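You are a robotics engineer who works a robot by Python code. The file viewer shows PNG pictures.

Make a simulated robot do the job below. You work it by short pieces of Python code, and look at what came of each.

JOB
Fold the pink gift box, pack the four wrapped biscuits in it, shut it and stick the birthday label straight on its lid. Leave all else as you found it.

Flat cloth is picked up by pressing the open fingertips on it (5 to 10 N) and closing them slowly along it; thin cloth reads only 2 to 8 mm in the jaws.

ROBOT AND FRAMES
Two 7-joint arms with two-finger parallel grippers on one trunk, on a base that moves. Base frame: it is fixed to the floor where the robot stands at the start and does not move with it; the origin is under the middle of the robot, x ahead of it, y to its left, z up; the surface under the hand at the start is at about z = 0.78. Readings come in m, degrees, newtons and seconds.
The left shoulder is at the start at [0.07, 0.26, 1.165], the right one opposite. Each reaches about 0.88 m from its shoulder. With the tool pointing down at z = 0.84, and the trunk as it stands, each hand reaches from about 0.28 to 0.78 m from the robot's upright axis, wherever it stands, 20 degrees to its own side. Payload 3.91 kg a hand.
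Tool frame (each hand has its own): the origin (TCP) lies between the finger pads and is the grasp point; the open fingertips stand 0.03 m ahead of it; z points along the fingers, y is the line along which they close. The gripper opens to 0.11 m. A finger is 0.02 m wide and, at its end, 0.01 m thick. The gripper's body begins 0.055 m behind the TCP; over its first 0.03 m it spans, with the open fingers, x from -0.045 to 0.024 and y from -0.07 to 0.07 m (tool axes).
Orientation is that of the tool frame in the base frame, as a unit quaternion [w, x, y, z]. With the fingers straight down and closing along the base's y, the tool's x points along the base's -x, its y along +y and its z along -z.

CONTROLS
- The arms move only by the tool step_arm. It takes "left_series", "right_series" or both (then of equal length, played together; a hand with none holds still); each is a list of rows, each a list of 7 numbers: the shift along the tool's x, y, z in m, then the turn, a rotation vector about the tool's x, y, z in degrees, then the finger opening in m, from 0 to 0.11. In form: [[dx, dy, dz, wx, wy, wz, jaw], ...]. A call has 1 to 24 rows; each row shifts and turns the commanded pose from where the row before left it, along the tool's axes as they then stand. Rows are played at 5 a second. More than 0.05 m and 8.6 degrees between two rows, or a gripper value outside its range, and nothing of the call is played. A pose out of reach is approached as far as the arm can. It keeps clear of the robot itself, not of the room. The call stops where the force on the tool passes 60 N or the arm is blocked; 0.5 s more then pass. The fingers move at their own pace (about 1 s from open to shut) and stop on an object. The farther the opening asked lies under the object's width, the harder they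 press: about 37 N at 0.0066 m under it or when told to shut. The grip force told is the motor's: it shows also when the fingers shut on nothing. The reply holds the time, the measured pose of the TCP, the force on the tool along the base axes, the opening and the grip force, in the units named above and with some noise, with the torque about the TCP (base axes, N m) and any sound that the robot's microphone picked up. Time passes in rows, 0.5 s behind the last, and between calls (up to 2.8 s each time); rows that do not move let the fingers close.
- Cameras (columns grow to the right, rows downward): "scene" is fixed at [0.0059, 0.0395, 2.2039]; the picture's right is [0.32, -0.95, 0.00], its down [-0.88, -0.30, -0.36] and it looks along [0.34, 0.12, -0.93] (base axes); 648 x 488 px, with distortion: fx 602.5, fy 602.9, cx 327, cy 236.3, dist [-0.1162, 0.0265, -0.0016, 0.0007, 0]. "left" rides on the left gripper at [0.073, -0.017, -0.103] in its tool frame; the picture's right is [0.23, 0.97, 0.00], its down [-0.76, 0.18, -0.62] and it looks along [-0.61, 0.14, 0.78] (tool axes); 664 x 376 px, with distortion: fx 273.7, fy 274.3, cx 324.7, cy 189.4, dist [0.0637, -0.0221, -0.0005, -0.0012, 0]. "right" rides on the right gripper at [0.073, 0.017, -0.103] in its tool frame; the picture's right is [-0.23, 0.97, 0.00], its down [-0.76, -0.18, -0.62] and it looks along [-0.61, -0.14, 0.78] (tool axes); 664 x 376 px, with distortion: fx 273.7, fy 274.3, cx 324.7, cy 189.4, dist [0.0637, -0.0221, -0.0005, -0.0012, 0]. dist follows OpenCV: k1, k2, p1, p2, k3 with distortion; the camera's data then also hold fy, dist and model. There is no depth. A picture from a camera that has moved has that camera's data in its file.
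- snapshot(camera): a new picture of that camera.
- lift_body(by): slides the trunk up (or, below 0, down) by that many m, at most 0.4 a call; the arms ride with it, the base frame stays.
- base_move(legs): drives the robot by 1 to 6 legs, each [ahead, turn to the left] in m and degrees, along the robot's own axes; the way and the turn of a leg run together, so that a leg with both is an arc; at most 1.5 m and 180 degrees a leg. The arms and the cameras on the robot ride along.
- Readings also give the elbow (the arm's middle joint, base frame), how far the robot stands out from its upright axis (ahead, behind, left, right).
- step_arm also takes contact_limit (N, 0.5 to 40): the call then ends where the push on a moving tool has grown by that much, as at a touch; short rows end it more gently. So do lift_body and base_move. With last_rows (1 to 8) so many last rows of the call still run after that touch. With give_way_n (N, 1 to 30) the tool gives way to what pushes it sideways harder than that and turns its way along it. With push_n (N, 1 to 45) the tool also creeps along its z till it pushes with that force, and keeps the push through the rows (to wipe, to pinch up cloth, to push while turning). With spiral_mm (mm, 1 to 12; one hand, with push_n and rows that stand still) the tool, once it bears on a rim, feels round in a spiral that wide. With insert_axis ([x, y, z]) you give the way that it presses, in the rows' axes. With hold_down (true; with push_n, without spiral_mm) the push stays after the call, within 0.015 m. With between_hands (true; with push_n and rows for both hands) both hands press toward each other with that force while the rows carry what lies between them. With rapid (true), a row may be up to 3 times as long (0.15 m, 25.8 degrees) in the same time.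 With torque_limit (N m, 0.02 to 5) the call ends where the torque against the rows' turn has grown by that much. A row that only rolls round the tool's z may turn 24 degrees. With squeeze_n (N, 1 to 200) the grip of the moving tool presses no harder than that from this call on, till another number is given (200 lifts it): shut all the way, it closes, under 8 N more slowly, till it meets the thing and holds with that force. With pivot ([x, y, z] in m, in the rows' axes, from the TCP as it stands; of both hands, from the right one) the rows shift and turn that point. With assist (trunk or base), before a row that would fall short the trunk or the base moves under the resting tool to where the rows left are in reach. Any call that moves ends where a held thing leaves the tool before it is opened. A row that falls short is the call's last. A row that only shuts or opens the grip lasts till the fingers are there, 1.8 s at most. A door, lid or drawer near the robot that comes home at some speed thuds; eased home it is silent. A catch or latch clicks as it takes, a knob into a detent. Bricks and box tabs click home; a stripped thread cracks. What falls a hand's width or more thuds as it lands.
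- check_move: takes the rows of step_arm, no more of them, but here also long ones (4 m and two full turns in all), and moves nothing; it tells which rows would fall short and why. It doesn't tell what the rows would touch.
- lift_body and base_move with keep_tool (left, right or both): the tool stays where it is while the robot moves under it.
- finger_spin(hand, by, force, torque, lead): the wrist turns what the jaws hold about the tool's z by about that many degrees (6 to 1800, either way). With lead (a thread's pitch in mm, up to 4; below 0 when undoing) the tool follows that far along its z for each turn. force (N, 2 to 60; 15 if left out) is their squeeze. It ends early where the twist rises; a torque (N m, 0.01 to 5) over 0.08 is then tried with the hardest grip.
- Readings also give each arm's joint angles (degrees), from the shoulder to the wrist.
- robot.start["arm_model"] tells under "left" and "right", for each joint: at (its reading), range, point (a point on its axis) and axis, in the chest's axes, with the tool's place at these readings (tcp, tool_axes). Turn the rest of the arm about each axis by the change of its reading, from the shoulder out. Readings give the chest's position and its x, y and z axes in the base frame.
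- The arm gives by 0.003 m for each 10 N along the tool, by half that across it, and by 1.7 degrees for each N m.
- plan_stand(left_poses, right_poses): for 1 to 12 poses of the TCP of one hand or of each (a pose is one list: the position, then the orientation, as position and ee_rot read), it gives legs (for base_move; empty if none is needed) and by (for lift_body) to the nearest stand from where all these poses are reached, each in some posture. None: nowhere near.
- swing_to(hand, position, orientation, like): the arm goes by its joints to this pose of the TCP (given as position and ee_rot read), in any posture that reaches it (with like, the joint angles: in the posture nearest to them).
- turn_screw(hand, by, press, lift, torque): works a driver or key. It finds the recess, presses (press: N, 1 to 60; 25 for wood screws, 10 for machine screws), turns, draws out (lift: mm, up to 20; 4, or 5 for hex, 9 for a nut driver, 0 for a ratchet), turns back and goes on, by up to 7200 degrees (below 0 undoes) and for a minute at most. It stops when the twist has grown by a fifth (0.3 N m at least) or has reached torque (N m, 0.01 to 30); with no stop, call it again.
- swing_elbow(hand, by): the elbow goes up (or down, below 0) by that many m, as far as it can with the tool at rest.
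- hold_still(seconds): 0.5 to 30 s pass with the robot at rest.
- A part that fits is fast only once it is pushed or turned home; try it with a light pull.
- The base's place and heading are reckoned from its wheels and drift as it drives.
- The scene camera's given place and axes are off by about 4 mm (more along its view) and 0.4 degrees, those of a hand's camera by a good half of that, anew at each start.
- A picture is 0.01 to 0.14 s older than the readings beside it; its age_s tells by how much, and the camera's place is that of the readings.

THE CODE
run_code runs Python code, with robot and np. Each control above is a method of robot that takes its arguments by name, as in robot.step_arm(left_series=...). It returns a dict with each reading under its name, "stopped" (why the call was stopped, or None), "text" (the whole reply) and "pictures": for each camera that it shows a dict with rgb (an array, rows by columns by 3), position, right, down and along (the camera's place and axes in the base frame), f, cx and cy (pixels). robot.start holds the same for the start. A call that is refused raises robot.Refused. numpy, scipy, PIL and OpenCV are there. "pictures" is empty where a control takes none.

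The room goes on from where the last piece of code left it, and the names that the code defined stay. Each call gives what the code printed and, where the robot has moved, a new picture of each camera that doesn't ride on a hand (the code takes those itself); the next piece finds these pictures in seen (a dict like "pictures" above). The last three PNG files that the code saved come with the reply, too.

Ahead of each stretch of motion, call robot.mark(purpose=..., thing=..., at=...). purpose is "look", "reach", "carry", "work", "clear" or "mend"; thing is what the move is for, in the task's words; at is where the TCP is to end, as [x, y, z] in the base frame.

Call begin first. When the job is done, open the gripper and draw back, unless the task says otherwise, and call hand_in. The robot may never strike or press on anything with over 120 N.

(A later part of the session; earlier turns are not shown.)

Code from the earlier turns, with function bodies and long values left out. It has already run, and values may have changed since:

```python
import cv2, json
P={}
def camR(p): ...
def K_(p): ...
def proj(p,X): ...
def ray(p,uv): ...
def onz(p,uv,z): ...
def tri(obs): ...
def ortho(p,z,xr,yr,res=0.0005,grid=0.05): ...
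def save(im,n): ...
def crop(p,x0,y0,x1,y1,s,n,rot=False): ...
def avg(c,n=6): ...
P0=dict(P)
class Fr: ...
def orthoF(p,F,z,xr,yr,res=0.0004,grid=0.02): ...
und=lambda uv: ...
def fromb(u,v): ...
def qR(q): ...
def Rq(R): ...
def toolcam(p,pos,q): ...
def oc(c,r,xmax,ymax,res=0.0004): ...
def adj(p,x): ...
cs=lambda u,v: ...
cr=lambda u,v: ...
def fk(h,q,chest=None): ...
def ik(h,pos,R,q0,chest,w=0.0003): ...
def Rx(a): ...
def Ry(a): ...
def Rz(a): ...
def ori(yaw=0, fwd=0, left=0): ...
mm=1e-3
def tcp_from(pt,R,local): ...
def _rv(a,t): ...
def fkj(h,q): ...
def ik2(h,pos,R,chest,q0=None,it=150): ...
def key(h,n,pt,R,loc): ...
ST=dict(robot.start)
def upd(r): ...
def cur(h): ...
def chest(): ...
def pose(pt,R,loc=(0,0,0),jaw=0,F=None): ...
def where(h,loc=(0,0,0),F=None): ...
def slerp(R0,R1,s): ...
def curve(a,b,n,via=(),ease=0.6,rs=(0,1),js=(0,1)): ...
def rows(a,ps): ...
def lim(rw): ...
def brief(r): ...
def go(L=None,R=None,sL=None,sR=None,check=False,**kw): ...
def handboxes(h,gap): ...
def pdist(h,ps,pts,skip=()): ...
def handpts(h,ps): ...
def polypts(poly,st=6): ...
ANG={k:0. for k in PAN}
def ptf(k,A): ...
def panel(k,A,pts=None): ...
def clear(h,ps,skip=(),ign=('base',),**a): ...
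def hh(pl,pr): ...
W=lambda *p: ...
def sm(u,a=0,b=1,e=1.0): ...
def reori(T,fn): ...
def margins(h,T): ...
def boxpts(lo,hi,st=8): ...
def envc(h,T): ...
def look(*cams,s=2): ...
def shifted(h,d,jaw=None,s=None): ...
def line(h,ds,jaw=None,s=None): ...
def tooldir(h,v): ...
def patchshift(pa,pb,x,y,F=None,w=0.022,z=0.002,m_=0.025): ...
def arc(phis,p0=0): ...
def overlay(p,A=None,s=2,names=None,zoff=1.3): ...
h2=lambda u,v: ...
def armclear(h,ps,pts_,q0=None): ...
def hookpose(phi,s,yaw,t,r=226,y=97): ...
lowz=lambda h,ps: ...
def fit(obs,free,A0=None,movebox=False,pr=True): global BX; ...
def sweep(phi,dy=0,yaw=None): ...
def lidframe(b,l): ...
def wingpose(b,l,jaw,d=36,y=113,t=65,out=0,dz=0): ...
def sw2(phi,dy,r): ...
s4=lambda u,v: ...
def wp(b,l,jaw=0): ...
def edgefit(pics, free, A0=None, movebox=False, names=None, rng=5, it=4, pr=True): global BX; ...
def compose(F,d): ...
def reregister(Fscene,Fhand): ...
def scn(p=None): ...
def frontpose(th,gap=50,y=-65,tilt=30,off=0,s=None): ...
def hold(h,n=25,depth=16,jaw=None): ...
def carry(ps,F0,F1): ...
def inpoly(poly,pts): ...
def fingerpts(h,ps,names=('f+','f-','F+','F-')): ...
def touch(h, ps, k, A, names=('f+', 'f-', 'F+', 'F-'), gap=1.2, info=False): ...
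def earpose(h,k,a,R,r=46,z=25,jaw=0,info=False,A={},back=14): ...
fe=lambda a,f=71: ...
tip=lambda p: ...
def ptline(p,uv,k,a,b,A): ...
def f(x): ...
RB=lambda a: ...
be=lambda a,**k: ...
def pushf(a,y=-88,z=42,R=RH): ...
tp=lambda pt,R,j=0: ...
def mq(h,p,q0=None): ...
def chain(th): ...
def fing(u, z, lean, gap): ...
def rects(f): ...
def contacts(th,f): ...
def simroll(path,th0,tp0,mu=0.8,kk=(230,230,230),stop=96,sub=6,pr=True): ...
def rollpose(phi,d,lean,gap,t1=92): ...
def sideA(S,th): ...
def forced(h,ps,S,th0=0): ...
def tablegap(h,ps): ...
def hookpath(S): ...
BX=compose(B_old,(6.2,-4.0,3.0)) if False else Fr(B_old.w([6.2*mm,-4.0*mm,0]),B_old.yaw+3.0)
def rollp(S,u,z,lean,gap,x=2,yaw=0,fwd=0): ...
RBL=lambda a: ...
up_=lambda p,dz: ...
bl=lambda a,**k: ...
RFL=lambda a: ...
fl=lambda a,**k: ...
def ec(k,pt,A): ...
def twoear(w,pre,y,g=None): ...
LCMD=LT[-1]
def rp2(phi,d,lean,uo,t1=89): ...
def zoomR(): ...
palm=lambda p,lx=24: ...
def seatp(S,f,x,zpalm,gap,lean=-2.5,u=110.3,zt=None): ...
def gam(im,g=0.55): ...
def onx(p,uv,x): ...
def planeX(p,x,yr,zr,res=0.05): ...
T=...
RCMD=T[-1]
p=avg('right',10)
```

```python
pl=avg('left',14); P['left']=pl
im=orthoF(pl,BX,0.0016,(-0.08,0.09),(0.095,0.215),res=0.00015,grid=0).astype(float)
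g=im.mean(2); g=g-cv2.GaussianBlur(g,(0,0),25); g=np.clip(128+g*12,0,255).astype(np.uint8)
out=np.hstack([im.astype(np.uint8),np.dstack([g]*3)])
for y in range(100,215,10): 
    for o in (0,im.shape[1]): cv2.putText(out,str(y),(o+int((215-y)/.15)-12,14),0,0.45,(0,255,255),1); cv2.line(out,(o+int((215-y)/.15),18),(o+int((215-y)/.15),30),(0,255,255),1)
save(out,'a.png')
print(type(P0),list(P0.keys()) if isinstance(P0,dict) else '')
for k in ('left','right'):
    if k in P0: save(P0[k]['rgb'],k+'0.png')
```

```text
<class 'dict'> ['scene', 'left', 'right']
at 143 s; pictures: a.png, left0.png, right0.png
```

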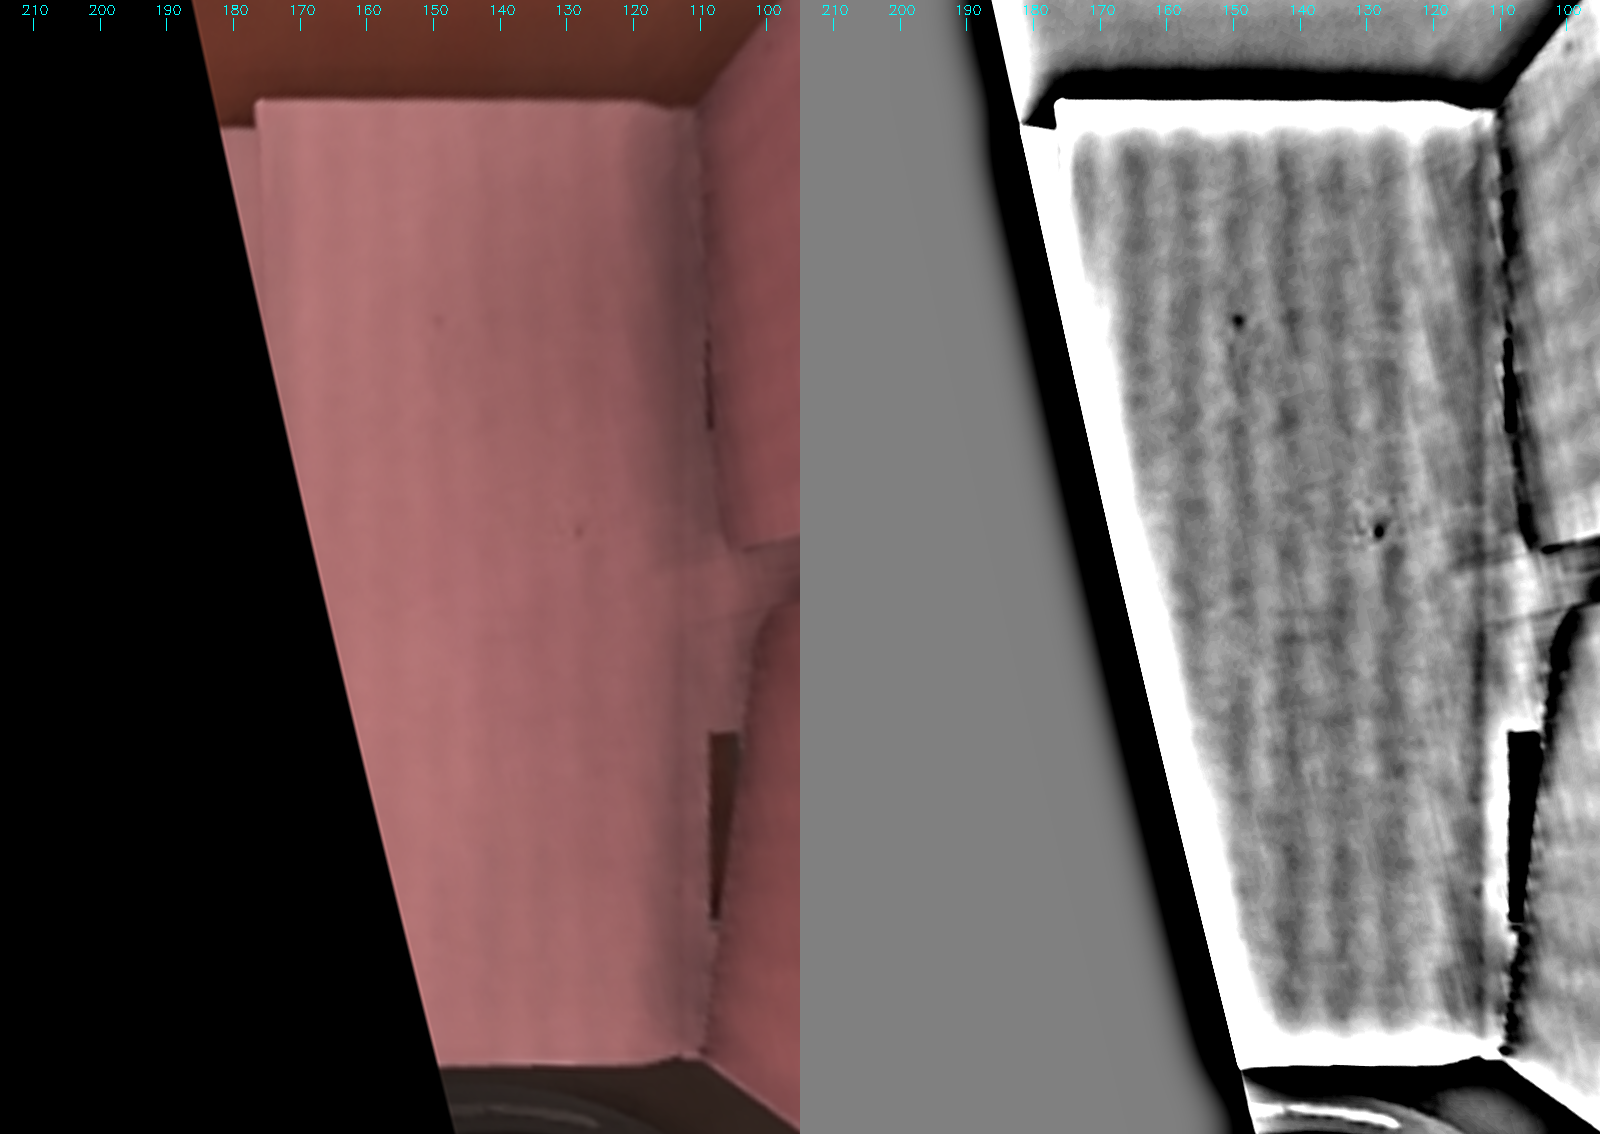

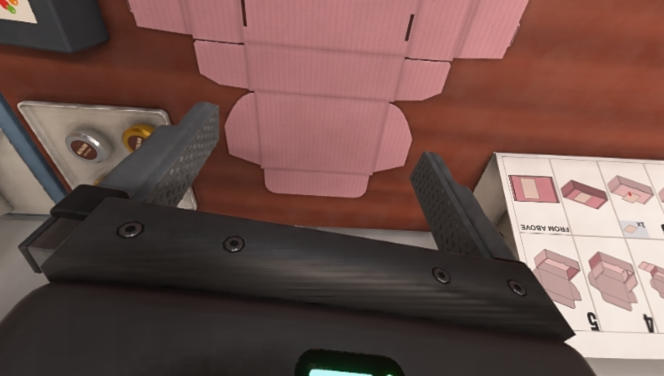

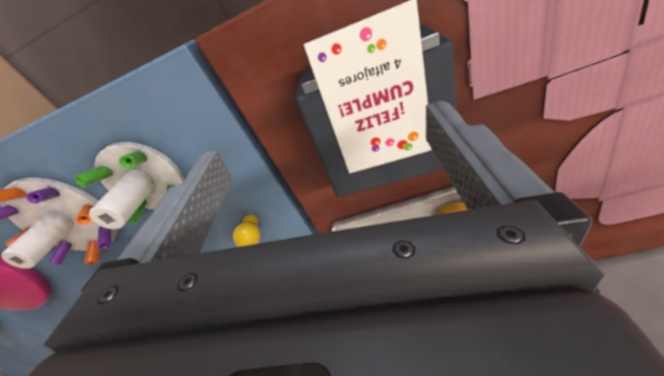

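```python
class F0: pass
# start frame of the blank: find it from the scene picture taken at the start
p=P0['right']
pts=[onz(p,uv,0.7808+0.002)[0] for uv in [(548,79),(476,98),(470,84),(468,60)]]
print(np.round(pts,4))
F=Fr(np.array([pts[0][0],pts[0][1],0.7808]),8.0)
im=orthoF(p,F,0.002,(-0.075,0.01),(-0.085,0.085),res=0.00015,grid=0)
im=im.copy()
for y in range(-80,81,10): cv2.putText(im,str(y),(int((85-y)/.15)-12,14),0,0.45,(0,255,255),1); cv2.line(im,(int((85-y)/.15),18),(int((85-y)/.15),90),(0,255,255),1)
save(im,'a.png')
p=P0['left']
c=onz(p,(452,58),0.7828)[0]
F=Fr(np.array([c[0],c[1],0.7808]),8.0)
im=orthoF(p,F,0.002,(-0.075,0.01),(-0.085,0.085),res=0.00015,grid=0).copy()
for y in range(-80,81,10): cv2.putText(im,str(y),(int((85-y)/.15)-12,14),0,0.45,(0,255,255),1); cv2.line(im,(int((85-y)/.15),18),(int((85-y)/.15),90),(0,255,255),1)
save(im,'b.png')
```

```text
[[ 0.5889 -0.062   0.7828]
 [ 0.5917 -0.1274  0.7828]
 [ 0.5754 -0.1348  0.7828]
 [ 0.5517 -0.1389  0.7828]]
at 143 s; pictures: a.png, b.png
```

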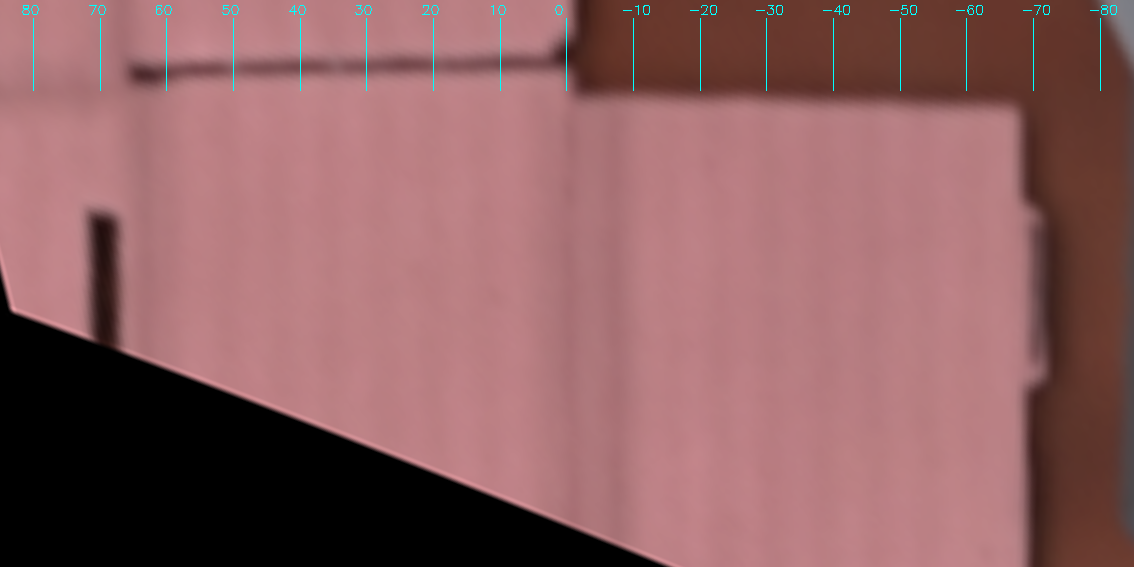

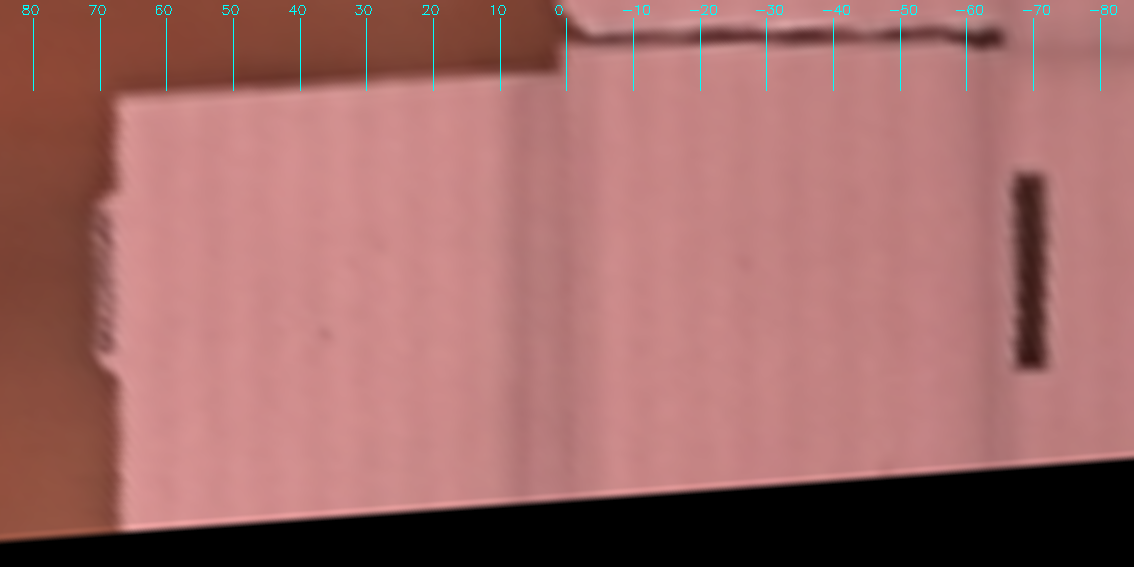

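```python
print([round(t[2]*1000,1) for t in T])
def sp(zp,g,lean=-1.8): return seatp('R',42,36,zp,g,lean=lean,u=106.8+max(0,68-zp)*0.17+49*np.tan(np.radians(-lean)))
RT=[sp(60,13,-3),sp(71,13),sp(71,13),sp(71,13),sp(70,8.5),sp(68,8.5),sp(63,8.5),sp(58,8.5),sp(54,8.5),sp(52,8.5),sp(52,8.5)]
L1=twoear(88,6.5,108.5)
print(tip(LCMD),LCMD[2],tip(L1),L1[2])
LT=[LCMD,LCMD]+[L1]*9
r=go(L=LT,R=RT,sL=LCMD,sR=RCMD); RCMD=RT[-1]; LCMD=L1; print(palm(cur('right')),where('right',(0,0,30)))
p=avg('right',10); P['right']=p; save(planeX(p,-66,(-124,-84),(46,76),0.04),'b.png')
look('left'); save(overlay(P['left'],{},names=['base','front','back','bearL','fearL'],zoff=0),'left.png')
```

```text
[8.0, 4.5, 4.5, 4.5, 4.5, 4.5, 4.5, 4.5]
[  2. 108.  51.] 0.0442 [  2. 108.  54.] 0.0497
t 145.5 stopped stopped in row 9 (right hand): the held thing left the tool; the commanded pose is now the measured one
left joints allow a turn about the tool's z of: [260.0, -100.0] | right joints allow a turn about the tool's z of: [30.0, -360.0] | stopped in row 9 (right hand): the held thing left the tool; the commanded pose is now the measured one
  left tcp [  6.5 106.6  89.4] F [ 0.4 -0.2  5.6] T [ 0.    0.02 -0.05] gap 0.0491 grip 0.1 q [  98    8 -113   78  -70   12   71]
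  right tcp [  19.9 -104.9   43.1] F [1.5 0.5 3.8] T [0.01 0.32 0.02] gap 0.0178 grip 0.0 q [  79   18 -101  100  -68  -53  165]
[ -34.6 -105.1   68.3] [  39.8 -104.9   20.6]
at 146 s; pictures: scene, b.png, left.png
```

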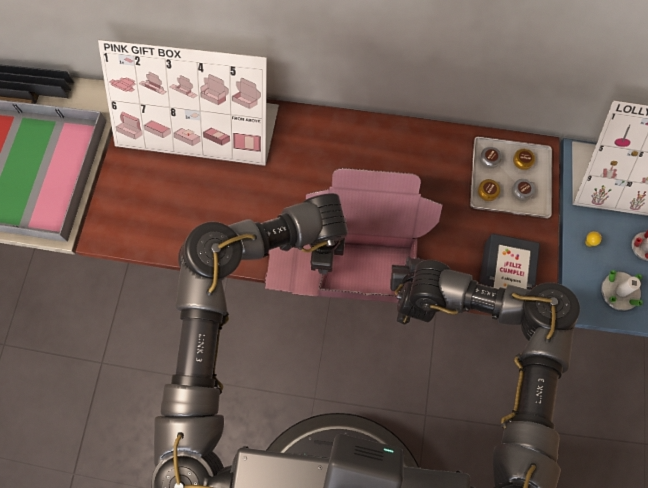

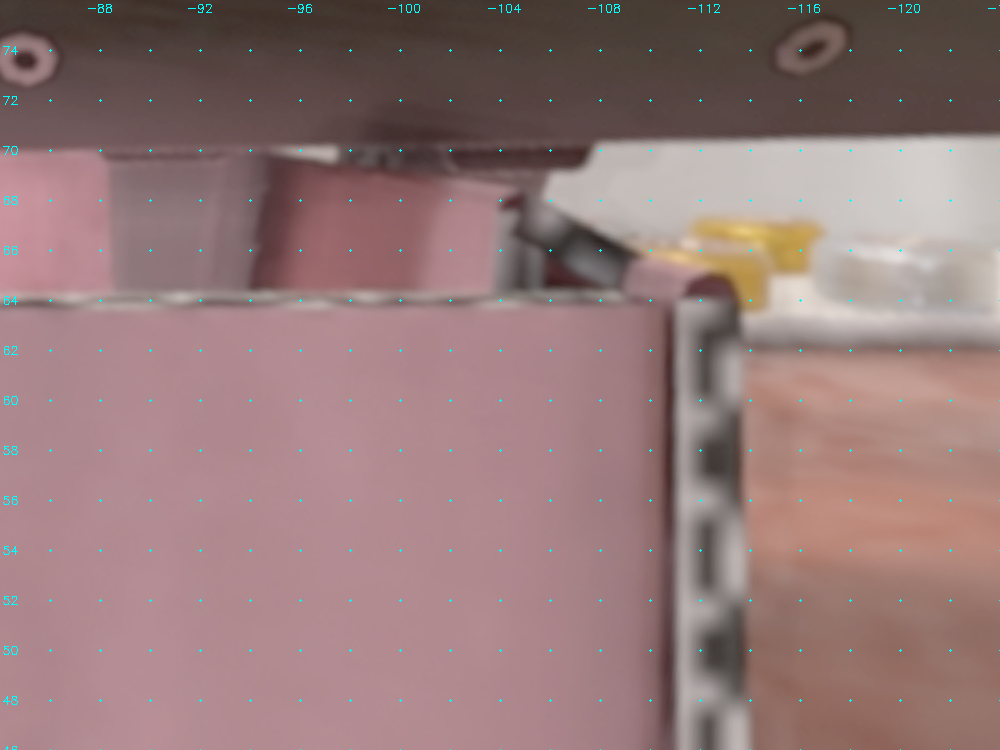

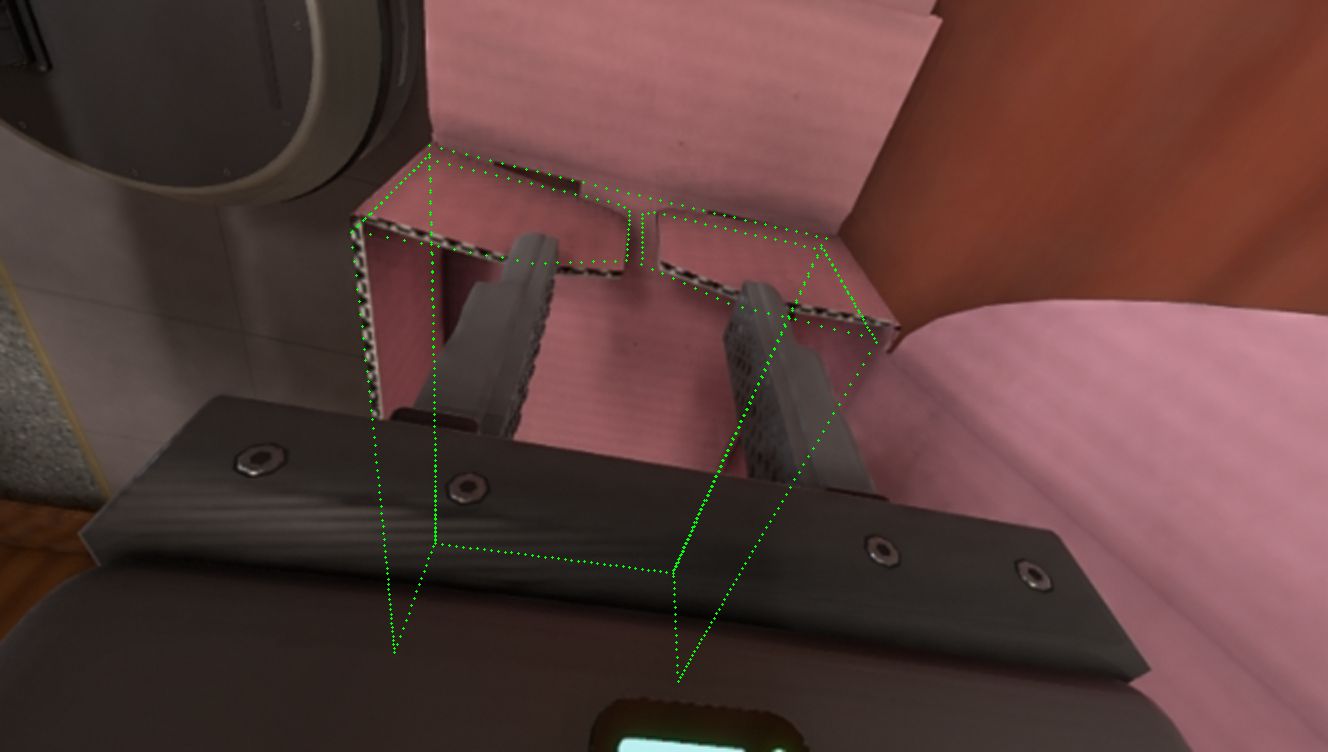

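```python
c=cur('right'); cl=cur('left')
def rel(c,dy,dz,dlean,g,dx=0):
    pv=c[0]+c[1]@np.array([24*mm,0,-55*mm]); Rr=BX.R@Rx(dlean)@BX.R.T
    return (pv+Rr@(c[0]-pv)+BX.R@np.array([dx,dy,dz])*mm,Rr@c[1],g*mm)
RT=[rel(c,0,1,-0.8,7.5),rel(c,0,1,-1.5,7.5),rel(c,0,1,-1.5,7.5),rel(c,-0.3,-2,-1.5,7.5),rel(c,-1,-6,-1.5,7.5),rel(c,-1.8,-10,-1.5,7.5),rel(c,-2.5,-14,-1.5,7.5),rel(c,-2.5,-14,-1.5,7.5)]
L1=(cl[0]-np.array([0,0,.004]),cl[1],0.0497)
r=go(L=[L1]*len(RT),R=RT); RCMD=RT[-1]; LCMD=L1; print(palm(cur('right')),where('right',(0,0,30)))
p=avg('right',10); P['right']=p; save(planeX(p,-64,(-124,-84),(46,76),0.04),'b.png')
```

```text
t 147.5 stopped None
left joints allow a turn about the tool's z of: [260.0, -100.0] | right joints allow a turn about the tool's z of: [220.0, -360.0]
  left tcp [  7.6 107.3  88.9] F [ 5.7  0.5 11.8] T [-0.03  0.08 -0.03] gap 0.0492 grip 0.0 q [  97    8 -113   77  -70   12   70]
  right tcp [  18.6 -107.3   42.5] F [-1.2  3.1 33.2] T [0.53 0.44 0.19] gap 0.0086 grip 23.5 q [  79   18 -101  100  -67  -54  163]
[ -36.1 -107.6   67.2] [  38.8 -107.4   20.3]
at 148 s; pictures: scene, b.png
```

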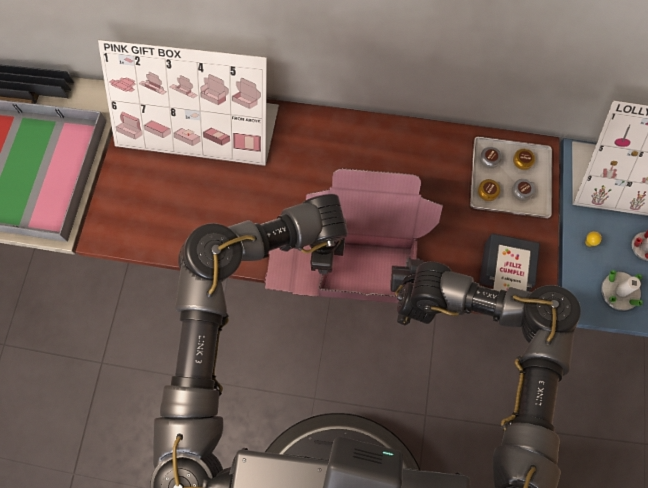

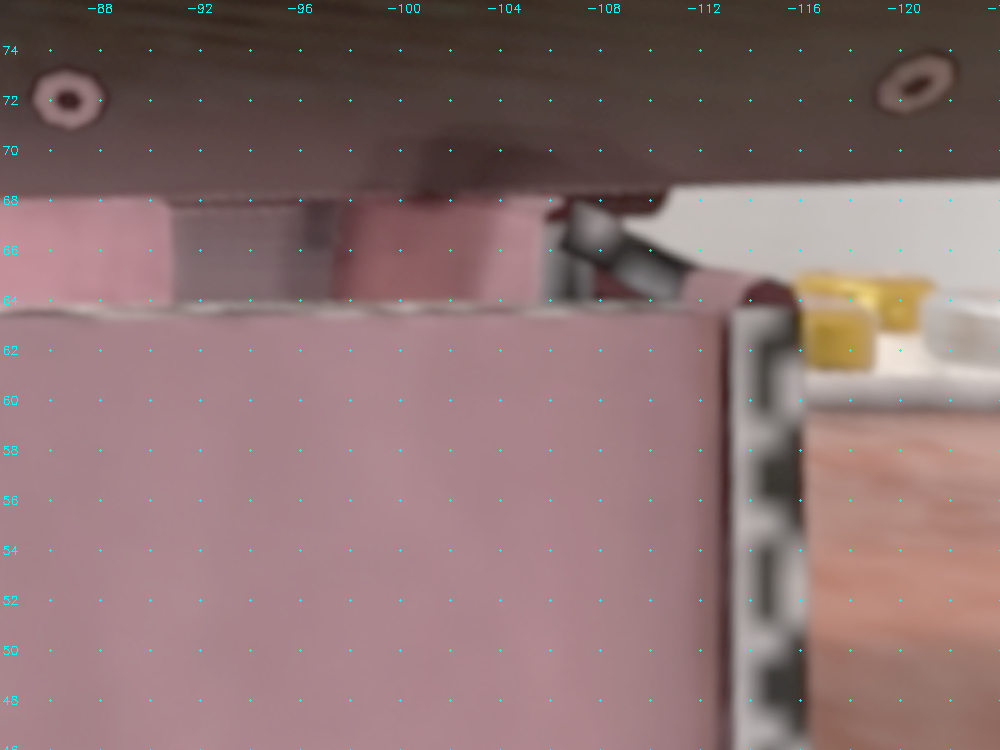

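```python
T=[(RCMD[0],RCMD[1],0.0)]*2+[up_((RCMD[0],RCMD[1],0.0),-d) for d in (1.5,3,3,3)]
r=go(R=T,sR=RCMD,squeeze_n=8); RCMD=T[-1]; print(palm(cur('right')),where('right',(0,0,30)))
p=avg('right',10); P['right']=p; save(planeX(p,-64,(-124,-84),(46,76),0.04),'b.png')
```

```text
t 149.2 stopped None
right joints allow a turn about the tool's z of: [220.0, -360.0]
  left tcp [  7.5 107.3  88.9] F [ 5.5 -0.6 10.1] T [-0.    0.04  0.03] gap 0.0488 grip 0.1 q [  97    8 -113   77  -70   12   70]
  right tcp [  17.8 -107.2   40.1] F [-1.2  3.2 35.1] T [0.43 0.59 0.04] gap 0.0091 grip 24.1 q [ 77  19 -98 100 -68 -55 162]
[ -36.8 -107.3   64.9] [  37.9 -107.4   17.8]
at 150 s; pictures: scene, b.png
```

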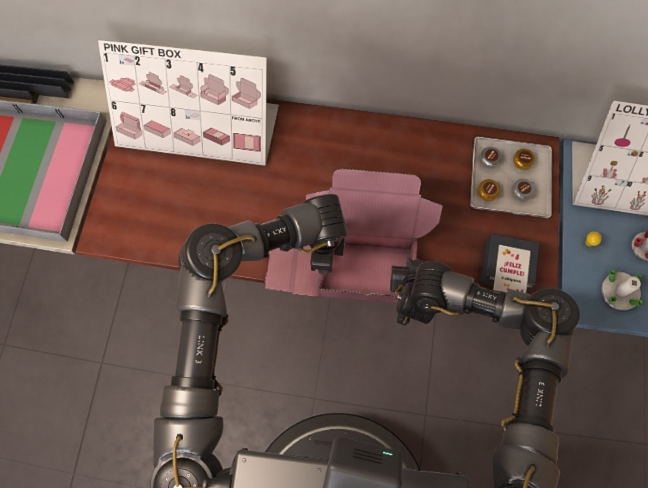

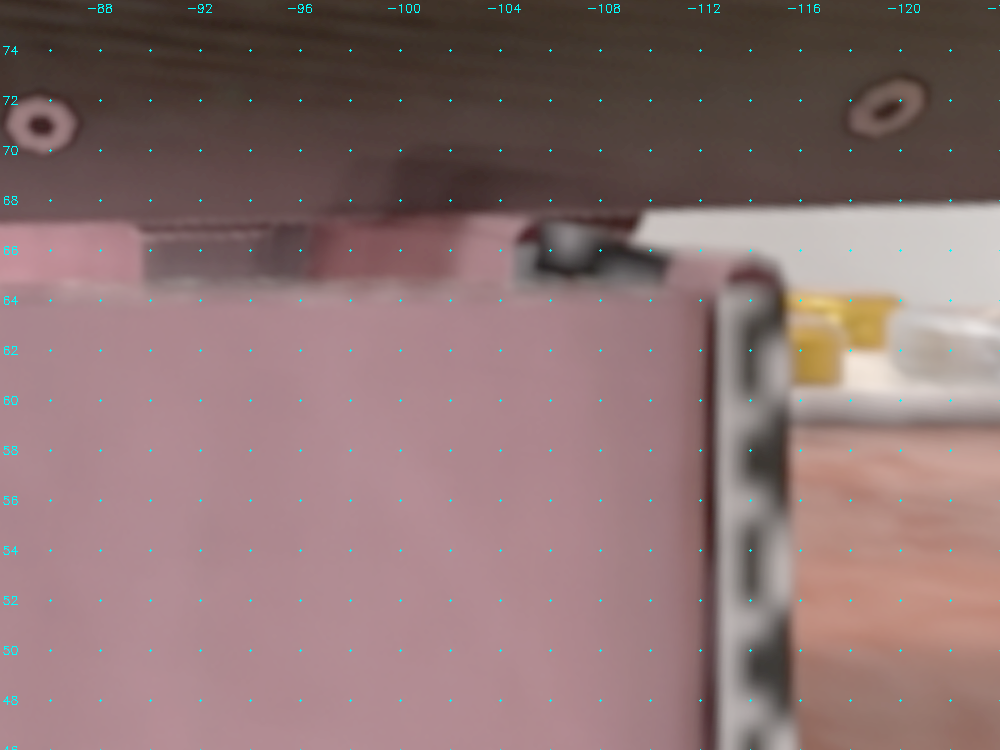

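```python
T=[up_(RCMD,-d) for d in (2,4,5,5,5)]
r=go(R=T,sR=RCMD); RCMD=T[-1]; print(palm(cur('right')),where('right',(0,0,30)))
p=avg('right',4); P['right']=p; save(planeX(p,-64,(-124,-84),(46,76),0.04),'b.png')
```

```text
t 150.8 stopped None
right joints allow a turn about the tool's z of: [210.0, -360.0]
  left tcp [  7.2 107.3  88.9] F [ 5.7 -0.7 10.7] T [-0.02  0.02  0.04] gap 0.0486 grip 0.1 q [  97    8 -113   77  -70   12   70]
  right tcp [  16.3 -105.4   35.7] F [-1.9  4.1 39.7] T [ 0.33  1.57 -0.09] gap 0.0098 grip 9.1 q [ 77  19 -98  98 -69 -53 161]
[ -37.6 -105.5   62. ] [  35.7 -105.7   12.9]
at 151 s; pictures: scene, b.png
```

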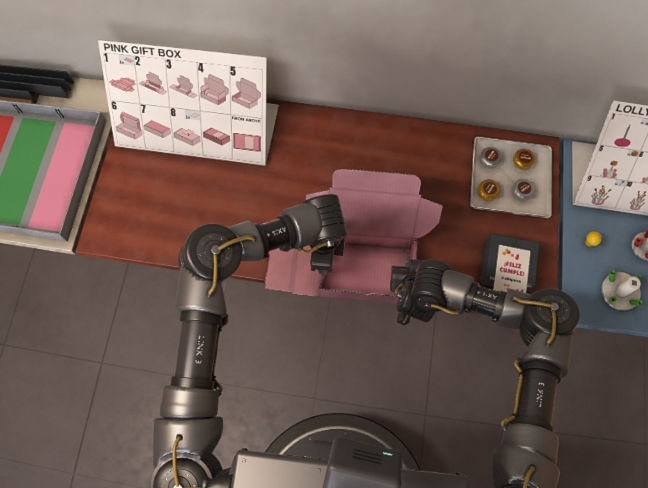

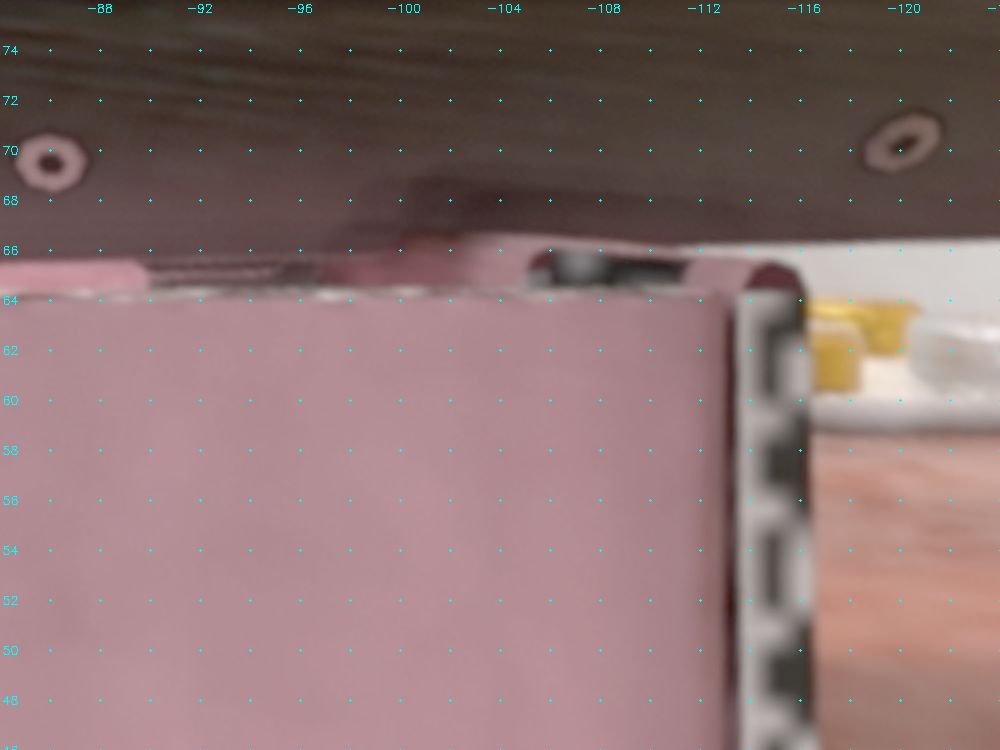

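```python
print(r['text']); print([k for k in ST.keys()])
s=robot.snapshot(camera='right'); print(s['text']); print(s.keys())
```

```text
t: 150.8
left_position: [0.4367, 0.1972, 0.8697]
left_ee_rot: [0.003, 0.626, 0.78, 0.004]
left_wrist_force: [5.7, 0.5, 10.7]
left_mean force: [6.41, 0.27, 10.1]
left_ft_torque: [-0.02, 0.02, 0.04]
left_finger_gap: 0.0486
left_finger_force: 0.1
left_joint angles: [97.3, 7.8, -113.3, 76.8, -69.7, 11.8, 70.4]
left_elbow: [0.267, 0.3465, 1.2046]
right_position: [0.4911, -0.0087, 0.8165]
right_ee_rot: [0.344, -0.109, 0.932, 0.03]
right_wrist_force: [-2.7, 3.6, 39.7]
right_mean force: [-2.25, 3.64, 41.99]
right_ft_torque: [-0.01, 1.6, -0.09]
right_finger_gap: 0.0098
right_finger_force: 9.1
right_joint angles: [76.7, 18.6, -97.7, 98.5, -68.7, -53.3, 161.3]
right_elbow: [0.38, -0.2759, 1.0817]
right joints allow a turn about the tool's z of: [210.0, -360.0]
trunk travel left (down, up): [-0.68, 0.26]
robot x, y, heading: [-0.112, -0.021, 11.8]
stands out: [0.636, 0.284, 0.362, 0.414]
chest position: [-0.117, -0.02, 1.1696]
chest axes: [[0.9791, 0.2036, 0.004], [-0.2036, 0.9791, -0.001], [-0.0041, 0.0002, 1.0]]
['stopped', 'text', 't', 'left_position', 'left_ee_rot', 'left_wrist_force', 'left_ft_torque', 'left_finger_gap', 'left_finger_force', 'left_joint angles', 'left_elbow', 'right_position', 'right_ee_rot', 'right_wrist_force', 'right_ft_torque', 'right_finger_gap', 'right_finger_force', 'right_joint angles', 'right_elbow', 'trunk travel left (down, up)', 'robot x, y, heading', 'stands out', 'chest position', 'chest axes', 'pictures', 'arm_model', "left joints allow a turn about the tool's z of", "right joints allow a turn about the tool's z of", 'stopped in row 7 (right hand)', 'left_mean force', 'right_mean force', 'right_still pressing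 with', 'stopped in row 8 (left hand)', 'left_still pressing with', 'stopped in row 5 (left hand)', 'stopped in row 9 (right hand)']
taken
dict_keys(['stopped', 'text', 'taken', 'pictures'])
at 151 s; pictures: none, as the robot has not moved
```

```python
def rel2(c,dy,dz,dlean,g,zp=62):
    pv=BX.w(np.array([[-37.6,-105.5,zp]])*mm)[0]; Rr=BX.R@Rx(dlean)@BX.R.T
    return (pv+Rr@(c[0]-pv)+BX.R@np.array([0,dy,dz])*mm,Rr@c[1],g*mm)
T=[rel2(RCMD,0,2,-0.7,0),rel2(RCMD,0,4,-1.4,0),rel2(RCMD,0,4,-2.1,0),rel2(RCMD,0,4,-2.4,0),rel2(RCMD,0,2,-2.4,0),rel2(RCMD,0,0,-2.4,0),rel2(RCMD,0,0,-2.4,0),rel2(RCMD,0,0,-2.4,0)]
r=go(R=T,sR=RCMD,squeeze_n=20); RCMD=T[-1]; print(palm(cur('right')),where('right',(0,0,30)))
p=avg('right',4); P['right']=p; save(planeX(p,-64,(-124,-84),(46,76),0.04),'b.png')
```

```text
t 152.5 stopped None
right joints allow a turn about the tool's z of: [220.0, -360.0]
  left tcp [  7.2 107.3  88.8] F [ 6.2 -0.4 10.4] T [-0.02  0.05  0.05] gap 0.0486 grip 0.1 q [  97    8 -113   77  -70   12   70]
  right tcp [  16.  -105.6   35.5] F [-1.1  6.5 36.2] T [0.87 1.95 0.36] gap 0.0099 grip 19.2 q [ 77  18 -98  98 -70 -53 161]
[ -37.7 -105.6   62.3] [  35.3 -106.1   12.5]
at 153 s; pictures: scene, b.png
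```

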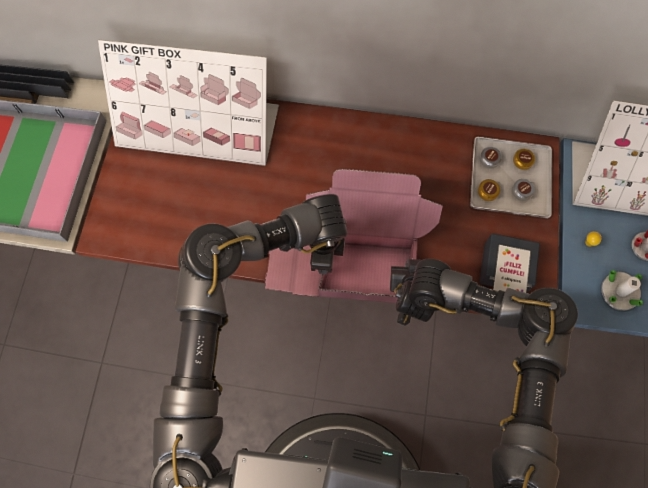

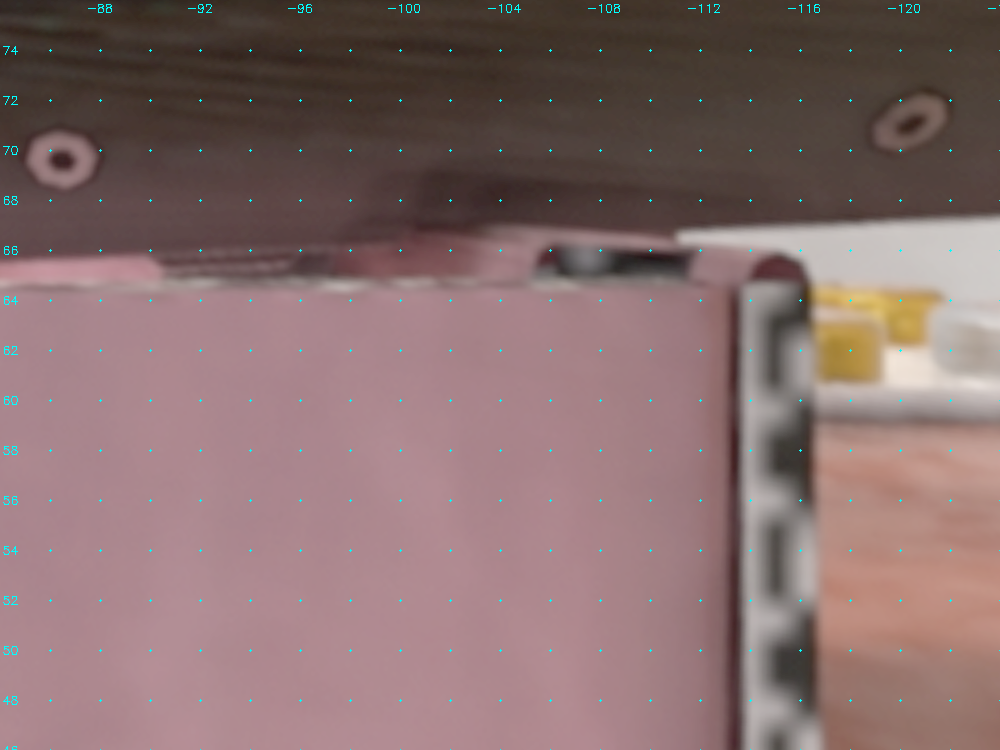

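```python
look('left'); pl=P['left']; q=scn()
save(overlay(pl,dict(front=88,back=88),names=['base','front','back','sideL','inL'],zoff=1.3),'left.png')
save(overlay(q,dict(front=88,back=88,sideR=90,topR=90,inR=90),s=4)[450:1350,950:2000],'b.png')
```

```text
at 153 s; pictures: left.png, b.png
```

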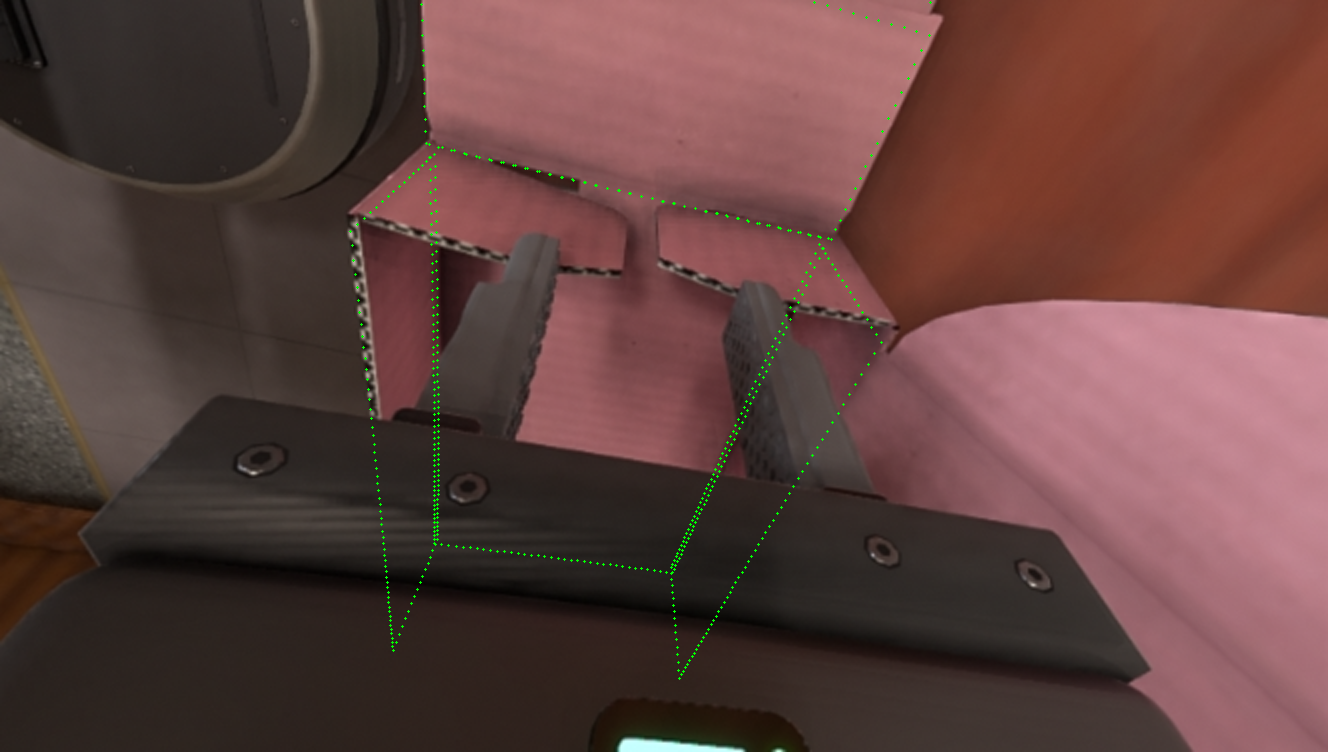

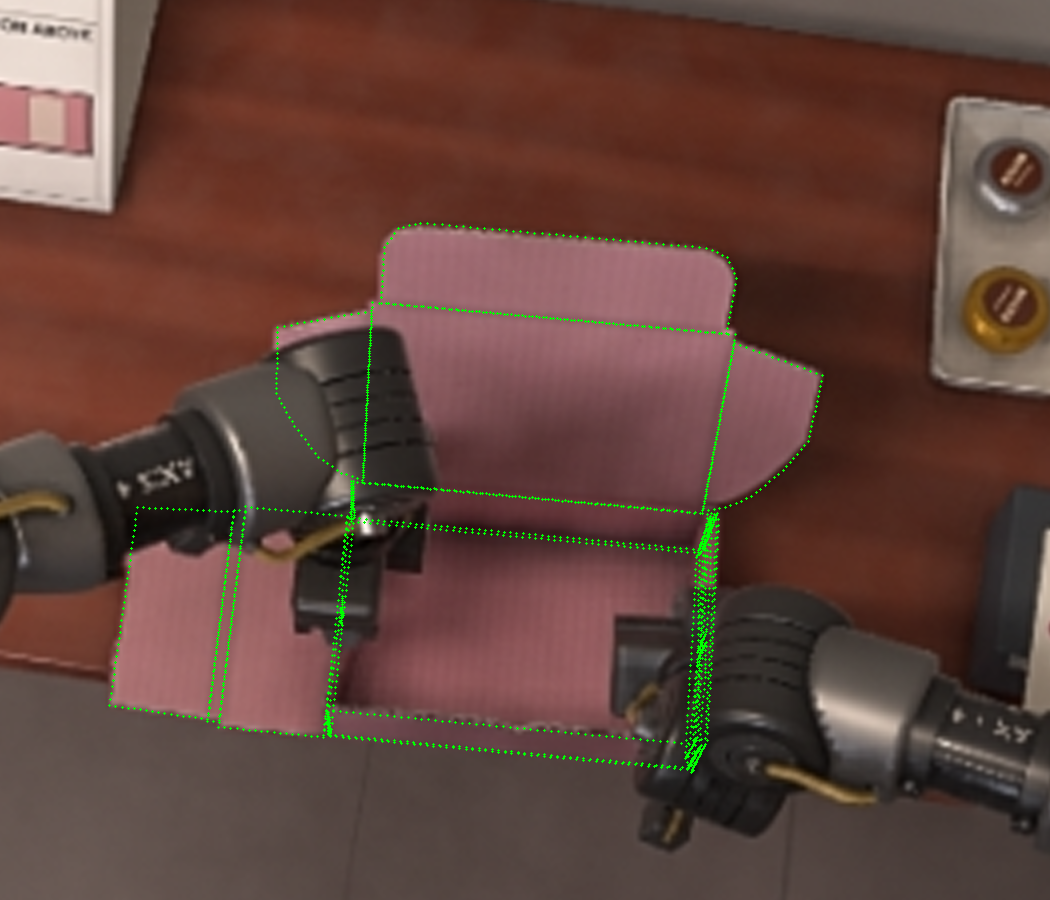

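```python
BX=Fr(BX.w([1.2*mm,1.2*mm,0]),BX.yaw)
ANG.update(front=86.,back=86.,bearL=84.,fearL=86.,sideR=90.,topR=90.,inR=90.,bearR=90.,fearR=90.)
def tablegap(h,ps,xe=-46):
    l=BX.l(fingerpts(h,ps))*1000; q=np.c_[xe-l[:,0],l[:,2]+0.8]; d=np.linalg.norm(np.maximum(q,0),axis=1)+np.minimum(q.max(1),0); return d.min().round(1)
Ro=lambda yaw,f,l: Rz(-yaw)@ori(0,f,-l); t_=lambda x,u,z,R,j=0: tp([x,u,z],R,j)
app=[t_(-95,203,-6,Ro(24,37,8)),t_(-79,209,-23,Ro(20,38,8)),t_(-64,210,-26,Ro(20,38,8))]
up=[t_(-60.5,210,-15,Ro(20,38,8)),t_(-60.5,209,5,Ro(20,38,12)),t_(-60.5,203,29,Ro(19,38,18)),t_(-59.5,191,54,Ro(17,37,25)),t_(-57,174,76,Ro(15,34,30)),t_(-50,155,92,Ro(12,28,30)),t_(-36,135,101,Ro(9,20,27)),t_(-19,118,105,Ro(6,12,23)),t_(-4,107,106,Ro(3,5,19)),t_(2,103,106,Ro(1,0,16))]
th=0
for p in up:
    th,i=forced('left',p,'L',th); print(tip(p),'table',tablegap('left',p),th,i,hh(p,cur('right')),clear('left',p,skip=('f+','f-','F+','F-'),**sideA('L',th)))
Ra=ori(-90,0,0); Rb=Ro(24,37,8)
pts=[(6,108,62,56),(5,112,74,56),(-2,128,80,40),(-16,150,76,22),(-34,172,66,4),(-54,189,52,0),(-74,198,36,0),(-90,201,16,0)]
lead=[tp(p[:3],slerp(Ra,Rb,s),p[3]) for p,s in zip(pts,(0,0.04,0.15,0.28,0.42,0.56,0.70,0.85))]
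for p in lead+app: print(tip(p),tablegap('left',p),clear('left',p))
T=lead+app+up
print(margins('left',T),envc('left',T)); r=go(L=T,sL=LCMD,check=True); print(tip(LCMD),tip(cur('left')))
```

```text
[-61. 210. -15.] table 3.8 5.0 {'contact': array([-63., 230.,  -2.]), 'over': np.float64(14.0), 'depth': np.float64(-27.0)} (np.float64(209.7), 'body') [(51.3, 'body', 'inL'), (67.1, 'body', 'front')]
[-60. 209.   5.] table 10.6 15.0 {'contact': array([-64., 208.,  -2.]), 'over': np.float64(14.0), 'depth': np.float64(-27.0)} (np.float64(214.7), 'body') [(47.7, 'body', 'inL'), (81.0, 'body', 'topL')]
[-60. 203.  29.] table 29.0 28.0 {'contact': array([-63., 214.,  -2.]), 'over': np.float64(14.0), 'depth': np.float64(-27.0)} (np.float64(219.9), 'body') [(45.2, 'body', 'inL'), (90.0, 'body', 'topL')]
[-60. 191.  54.] table 49.5 41.0 {'contact': array([-63., 223.,  -2.]), 'over': np.float64(15.0), 'depth': np.float64(-24.0)} (np.float64(221.8), 'body') [(47.9, 'body', 'inL'), (98.9, 'body', 'topL')]
[-57. 174.  76.] table 69.7 54.0 {'contact': array([-50., 213.,  -1.]), 'over': np.float64(18.0), 'depth': np.float64(-31.0)} (np.float64(207.5), 'f-') [(53.0, 'body', 'inL'), (104.6, 'body', 'topL')]
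[-50. 155.  92.] table 85.0 66.0 {'contact': array([-42., 218.,  -1.]), 'over': np.float64(25.0), 'depth': np.float64(-38.0)} (np.float64(187.7), 'f-') [(56.7, 'body', 'inL'), (106.7, 'body', 'topL')]
[-36. 135. 101.] table 94.7 77.0 {'contact': array([-47., 215.,  -1.]), 'over': np.float64(39.0), 'depth': np.float64(-45.0)} (np.float64(166.7), 'f-') [(57.9, 'body', 'inL'), (107.2, 'body', 'topL')]
[-19. 118. 105.] table 100.4 86.0 {'contact': array([-30., 218.,  -2.]), 'over': np.float64(56.0), 'depth': np.float64(-49.0)} (np.float64(143.0), 'body') [(62.5, 'body', 'inL'), (111.2, 'body', 'topL')]
[ -4. 107. 106.] table 103.0 91.0 {'contact': array([-14., 221.,  -2.]), 'over': np.float64(70.0), 'depth': np.float64(-49.0)} (np.float64(125.1), 'body') [(67.1, 'body', 'inL'), (89.5, 'body', 'wingL')]
[  2. 103. 106.] table 104.3 93.0 {'contact': array([ 12., 222.,  -2.]), 'over': np.float64(76.0), 'depth': np.float64(-47.0)} (np.float64(116.5), 'body') [(68.7, 'body', 'inL'), (78.5, 'body', 'wingL')]
[  6. 108.  62.] 62.8 [(0.1, 'f-', 'fearL'), (0.2, 'f+', 'bearL')]
[  5. 112.  74.] 74.2 [(11.8, 'f-', 'fearL'), (12.4, 'f+', 'bearL')]
[ -2. 128.  80.] 79.0 [(18.3, 'f-', 'fearL'), (22.8, 'f+', 'bearL')]
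[-16. 150.  76.] 74.1 [(27.0, 'f-', 'fearL'), (40.8, 'f+', 'bearL')]
[-34. 172.  66.] 63.6 [(47.3, 'f-', 'fearL'), (59.9, 'f-', 'front')]
[-54. 189.  52.] 49.6 [(47.1, 'f-', 'inL'), (47.8, 'f-', 'topL')]
[-74. 198.  36.] 42.7 [(32.0, 'f+', 'inL'), (38.4, 'f-', 'topL')]
[-90. 201.  16.] 38.4 [(23.8, 'f+', 'inL'), (29.4, 'f-', 'topL')]
[-95. 203.  -6.] 37.7 [(19.7, 'f+', 'inL'), (26.2, 'f-', 'topL')]
[-79. 209. -23.] 22.3 [(14.7, 'f+', 'inL'), (23.9, 'f-', 'topL')]
[-64. 210. -26.] 7.3 [(3.5, 'F+', 'inL'), (22.6, 'F-', 'topL')]
([21, 23, 26, 28, 30, 29, 23, 19, 18, 22, 25, 24, 23, 21, 21, 21, 24, 18, 15, 14, 14], array([  97.,   20., -104.,   85.,  -65.,   15.,  157.])) (291.6, 'card', 0)
left_series 21 (np.float64(0.033), np.float64(11.59))
every row is in reach
[  5. 105.  55.] [  6. 106.  59.]
at 153 s; pictures: scene
```

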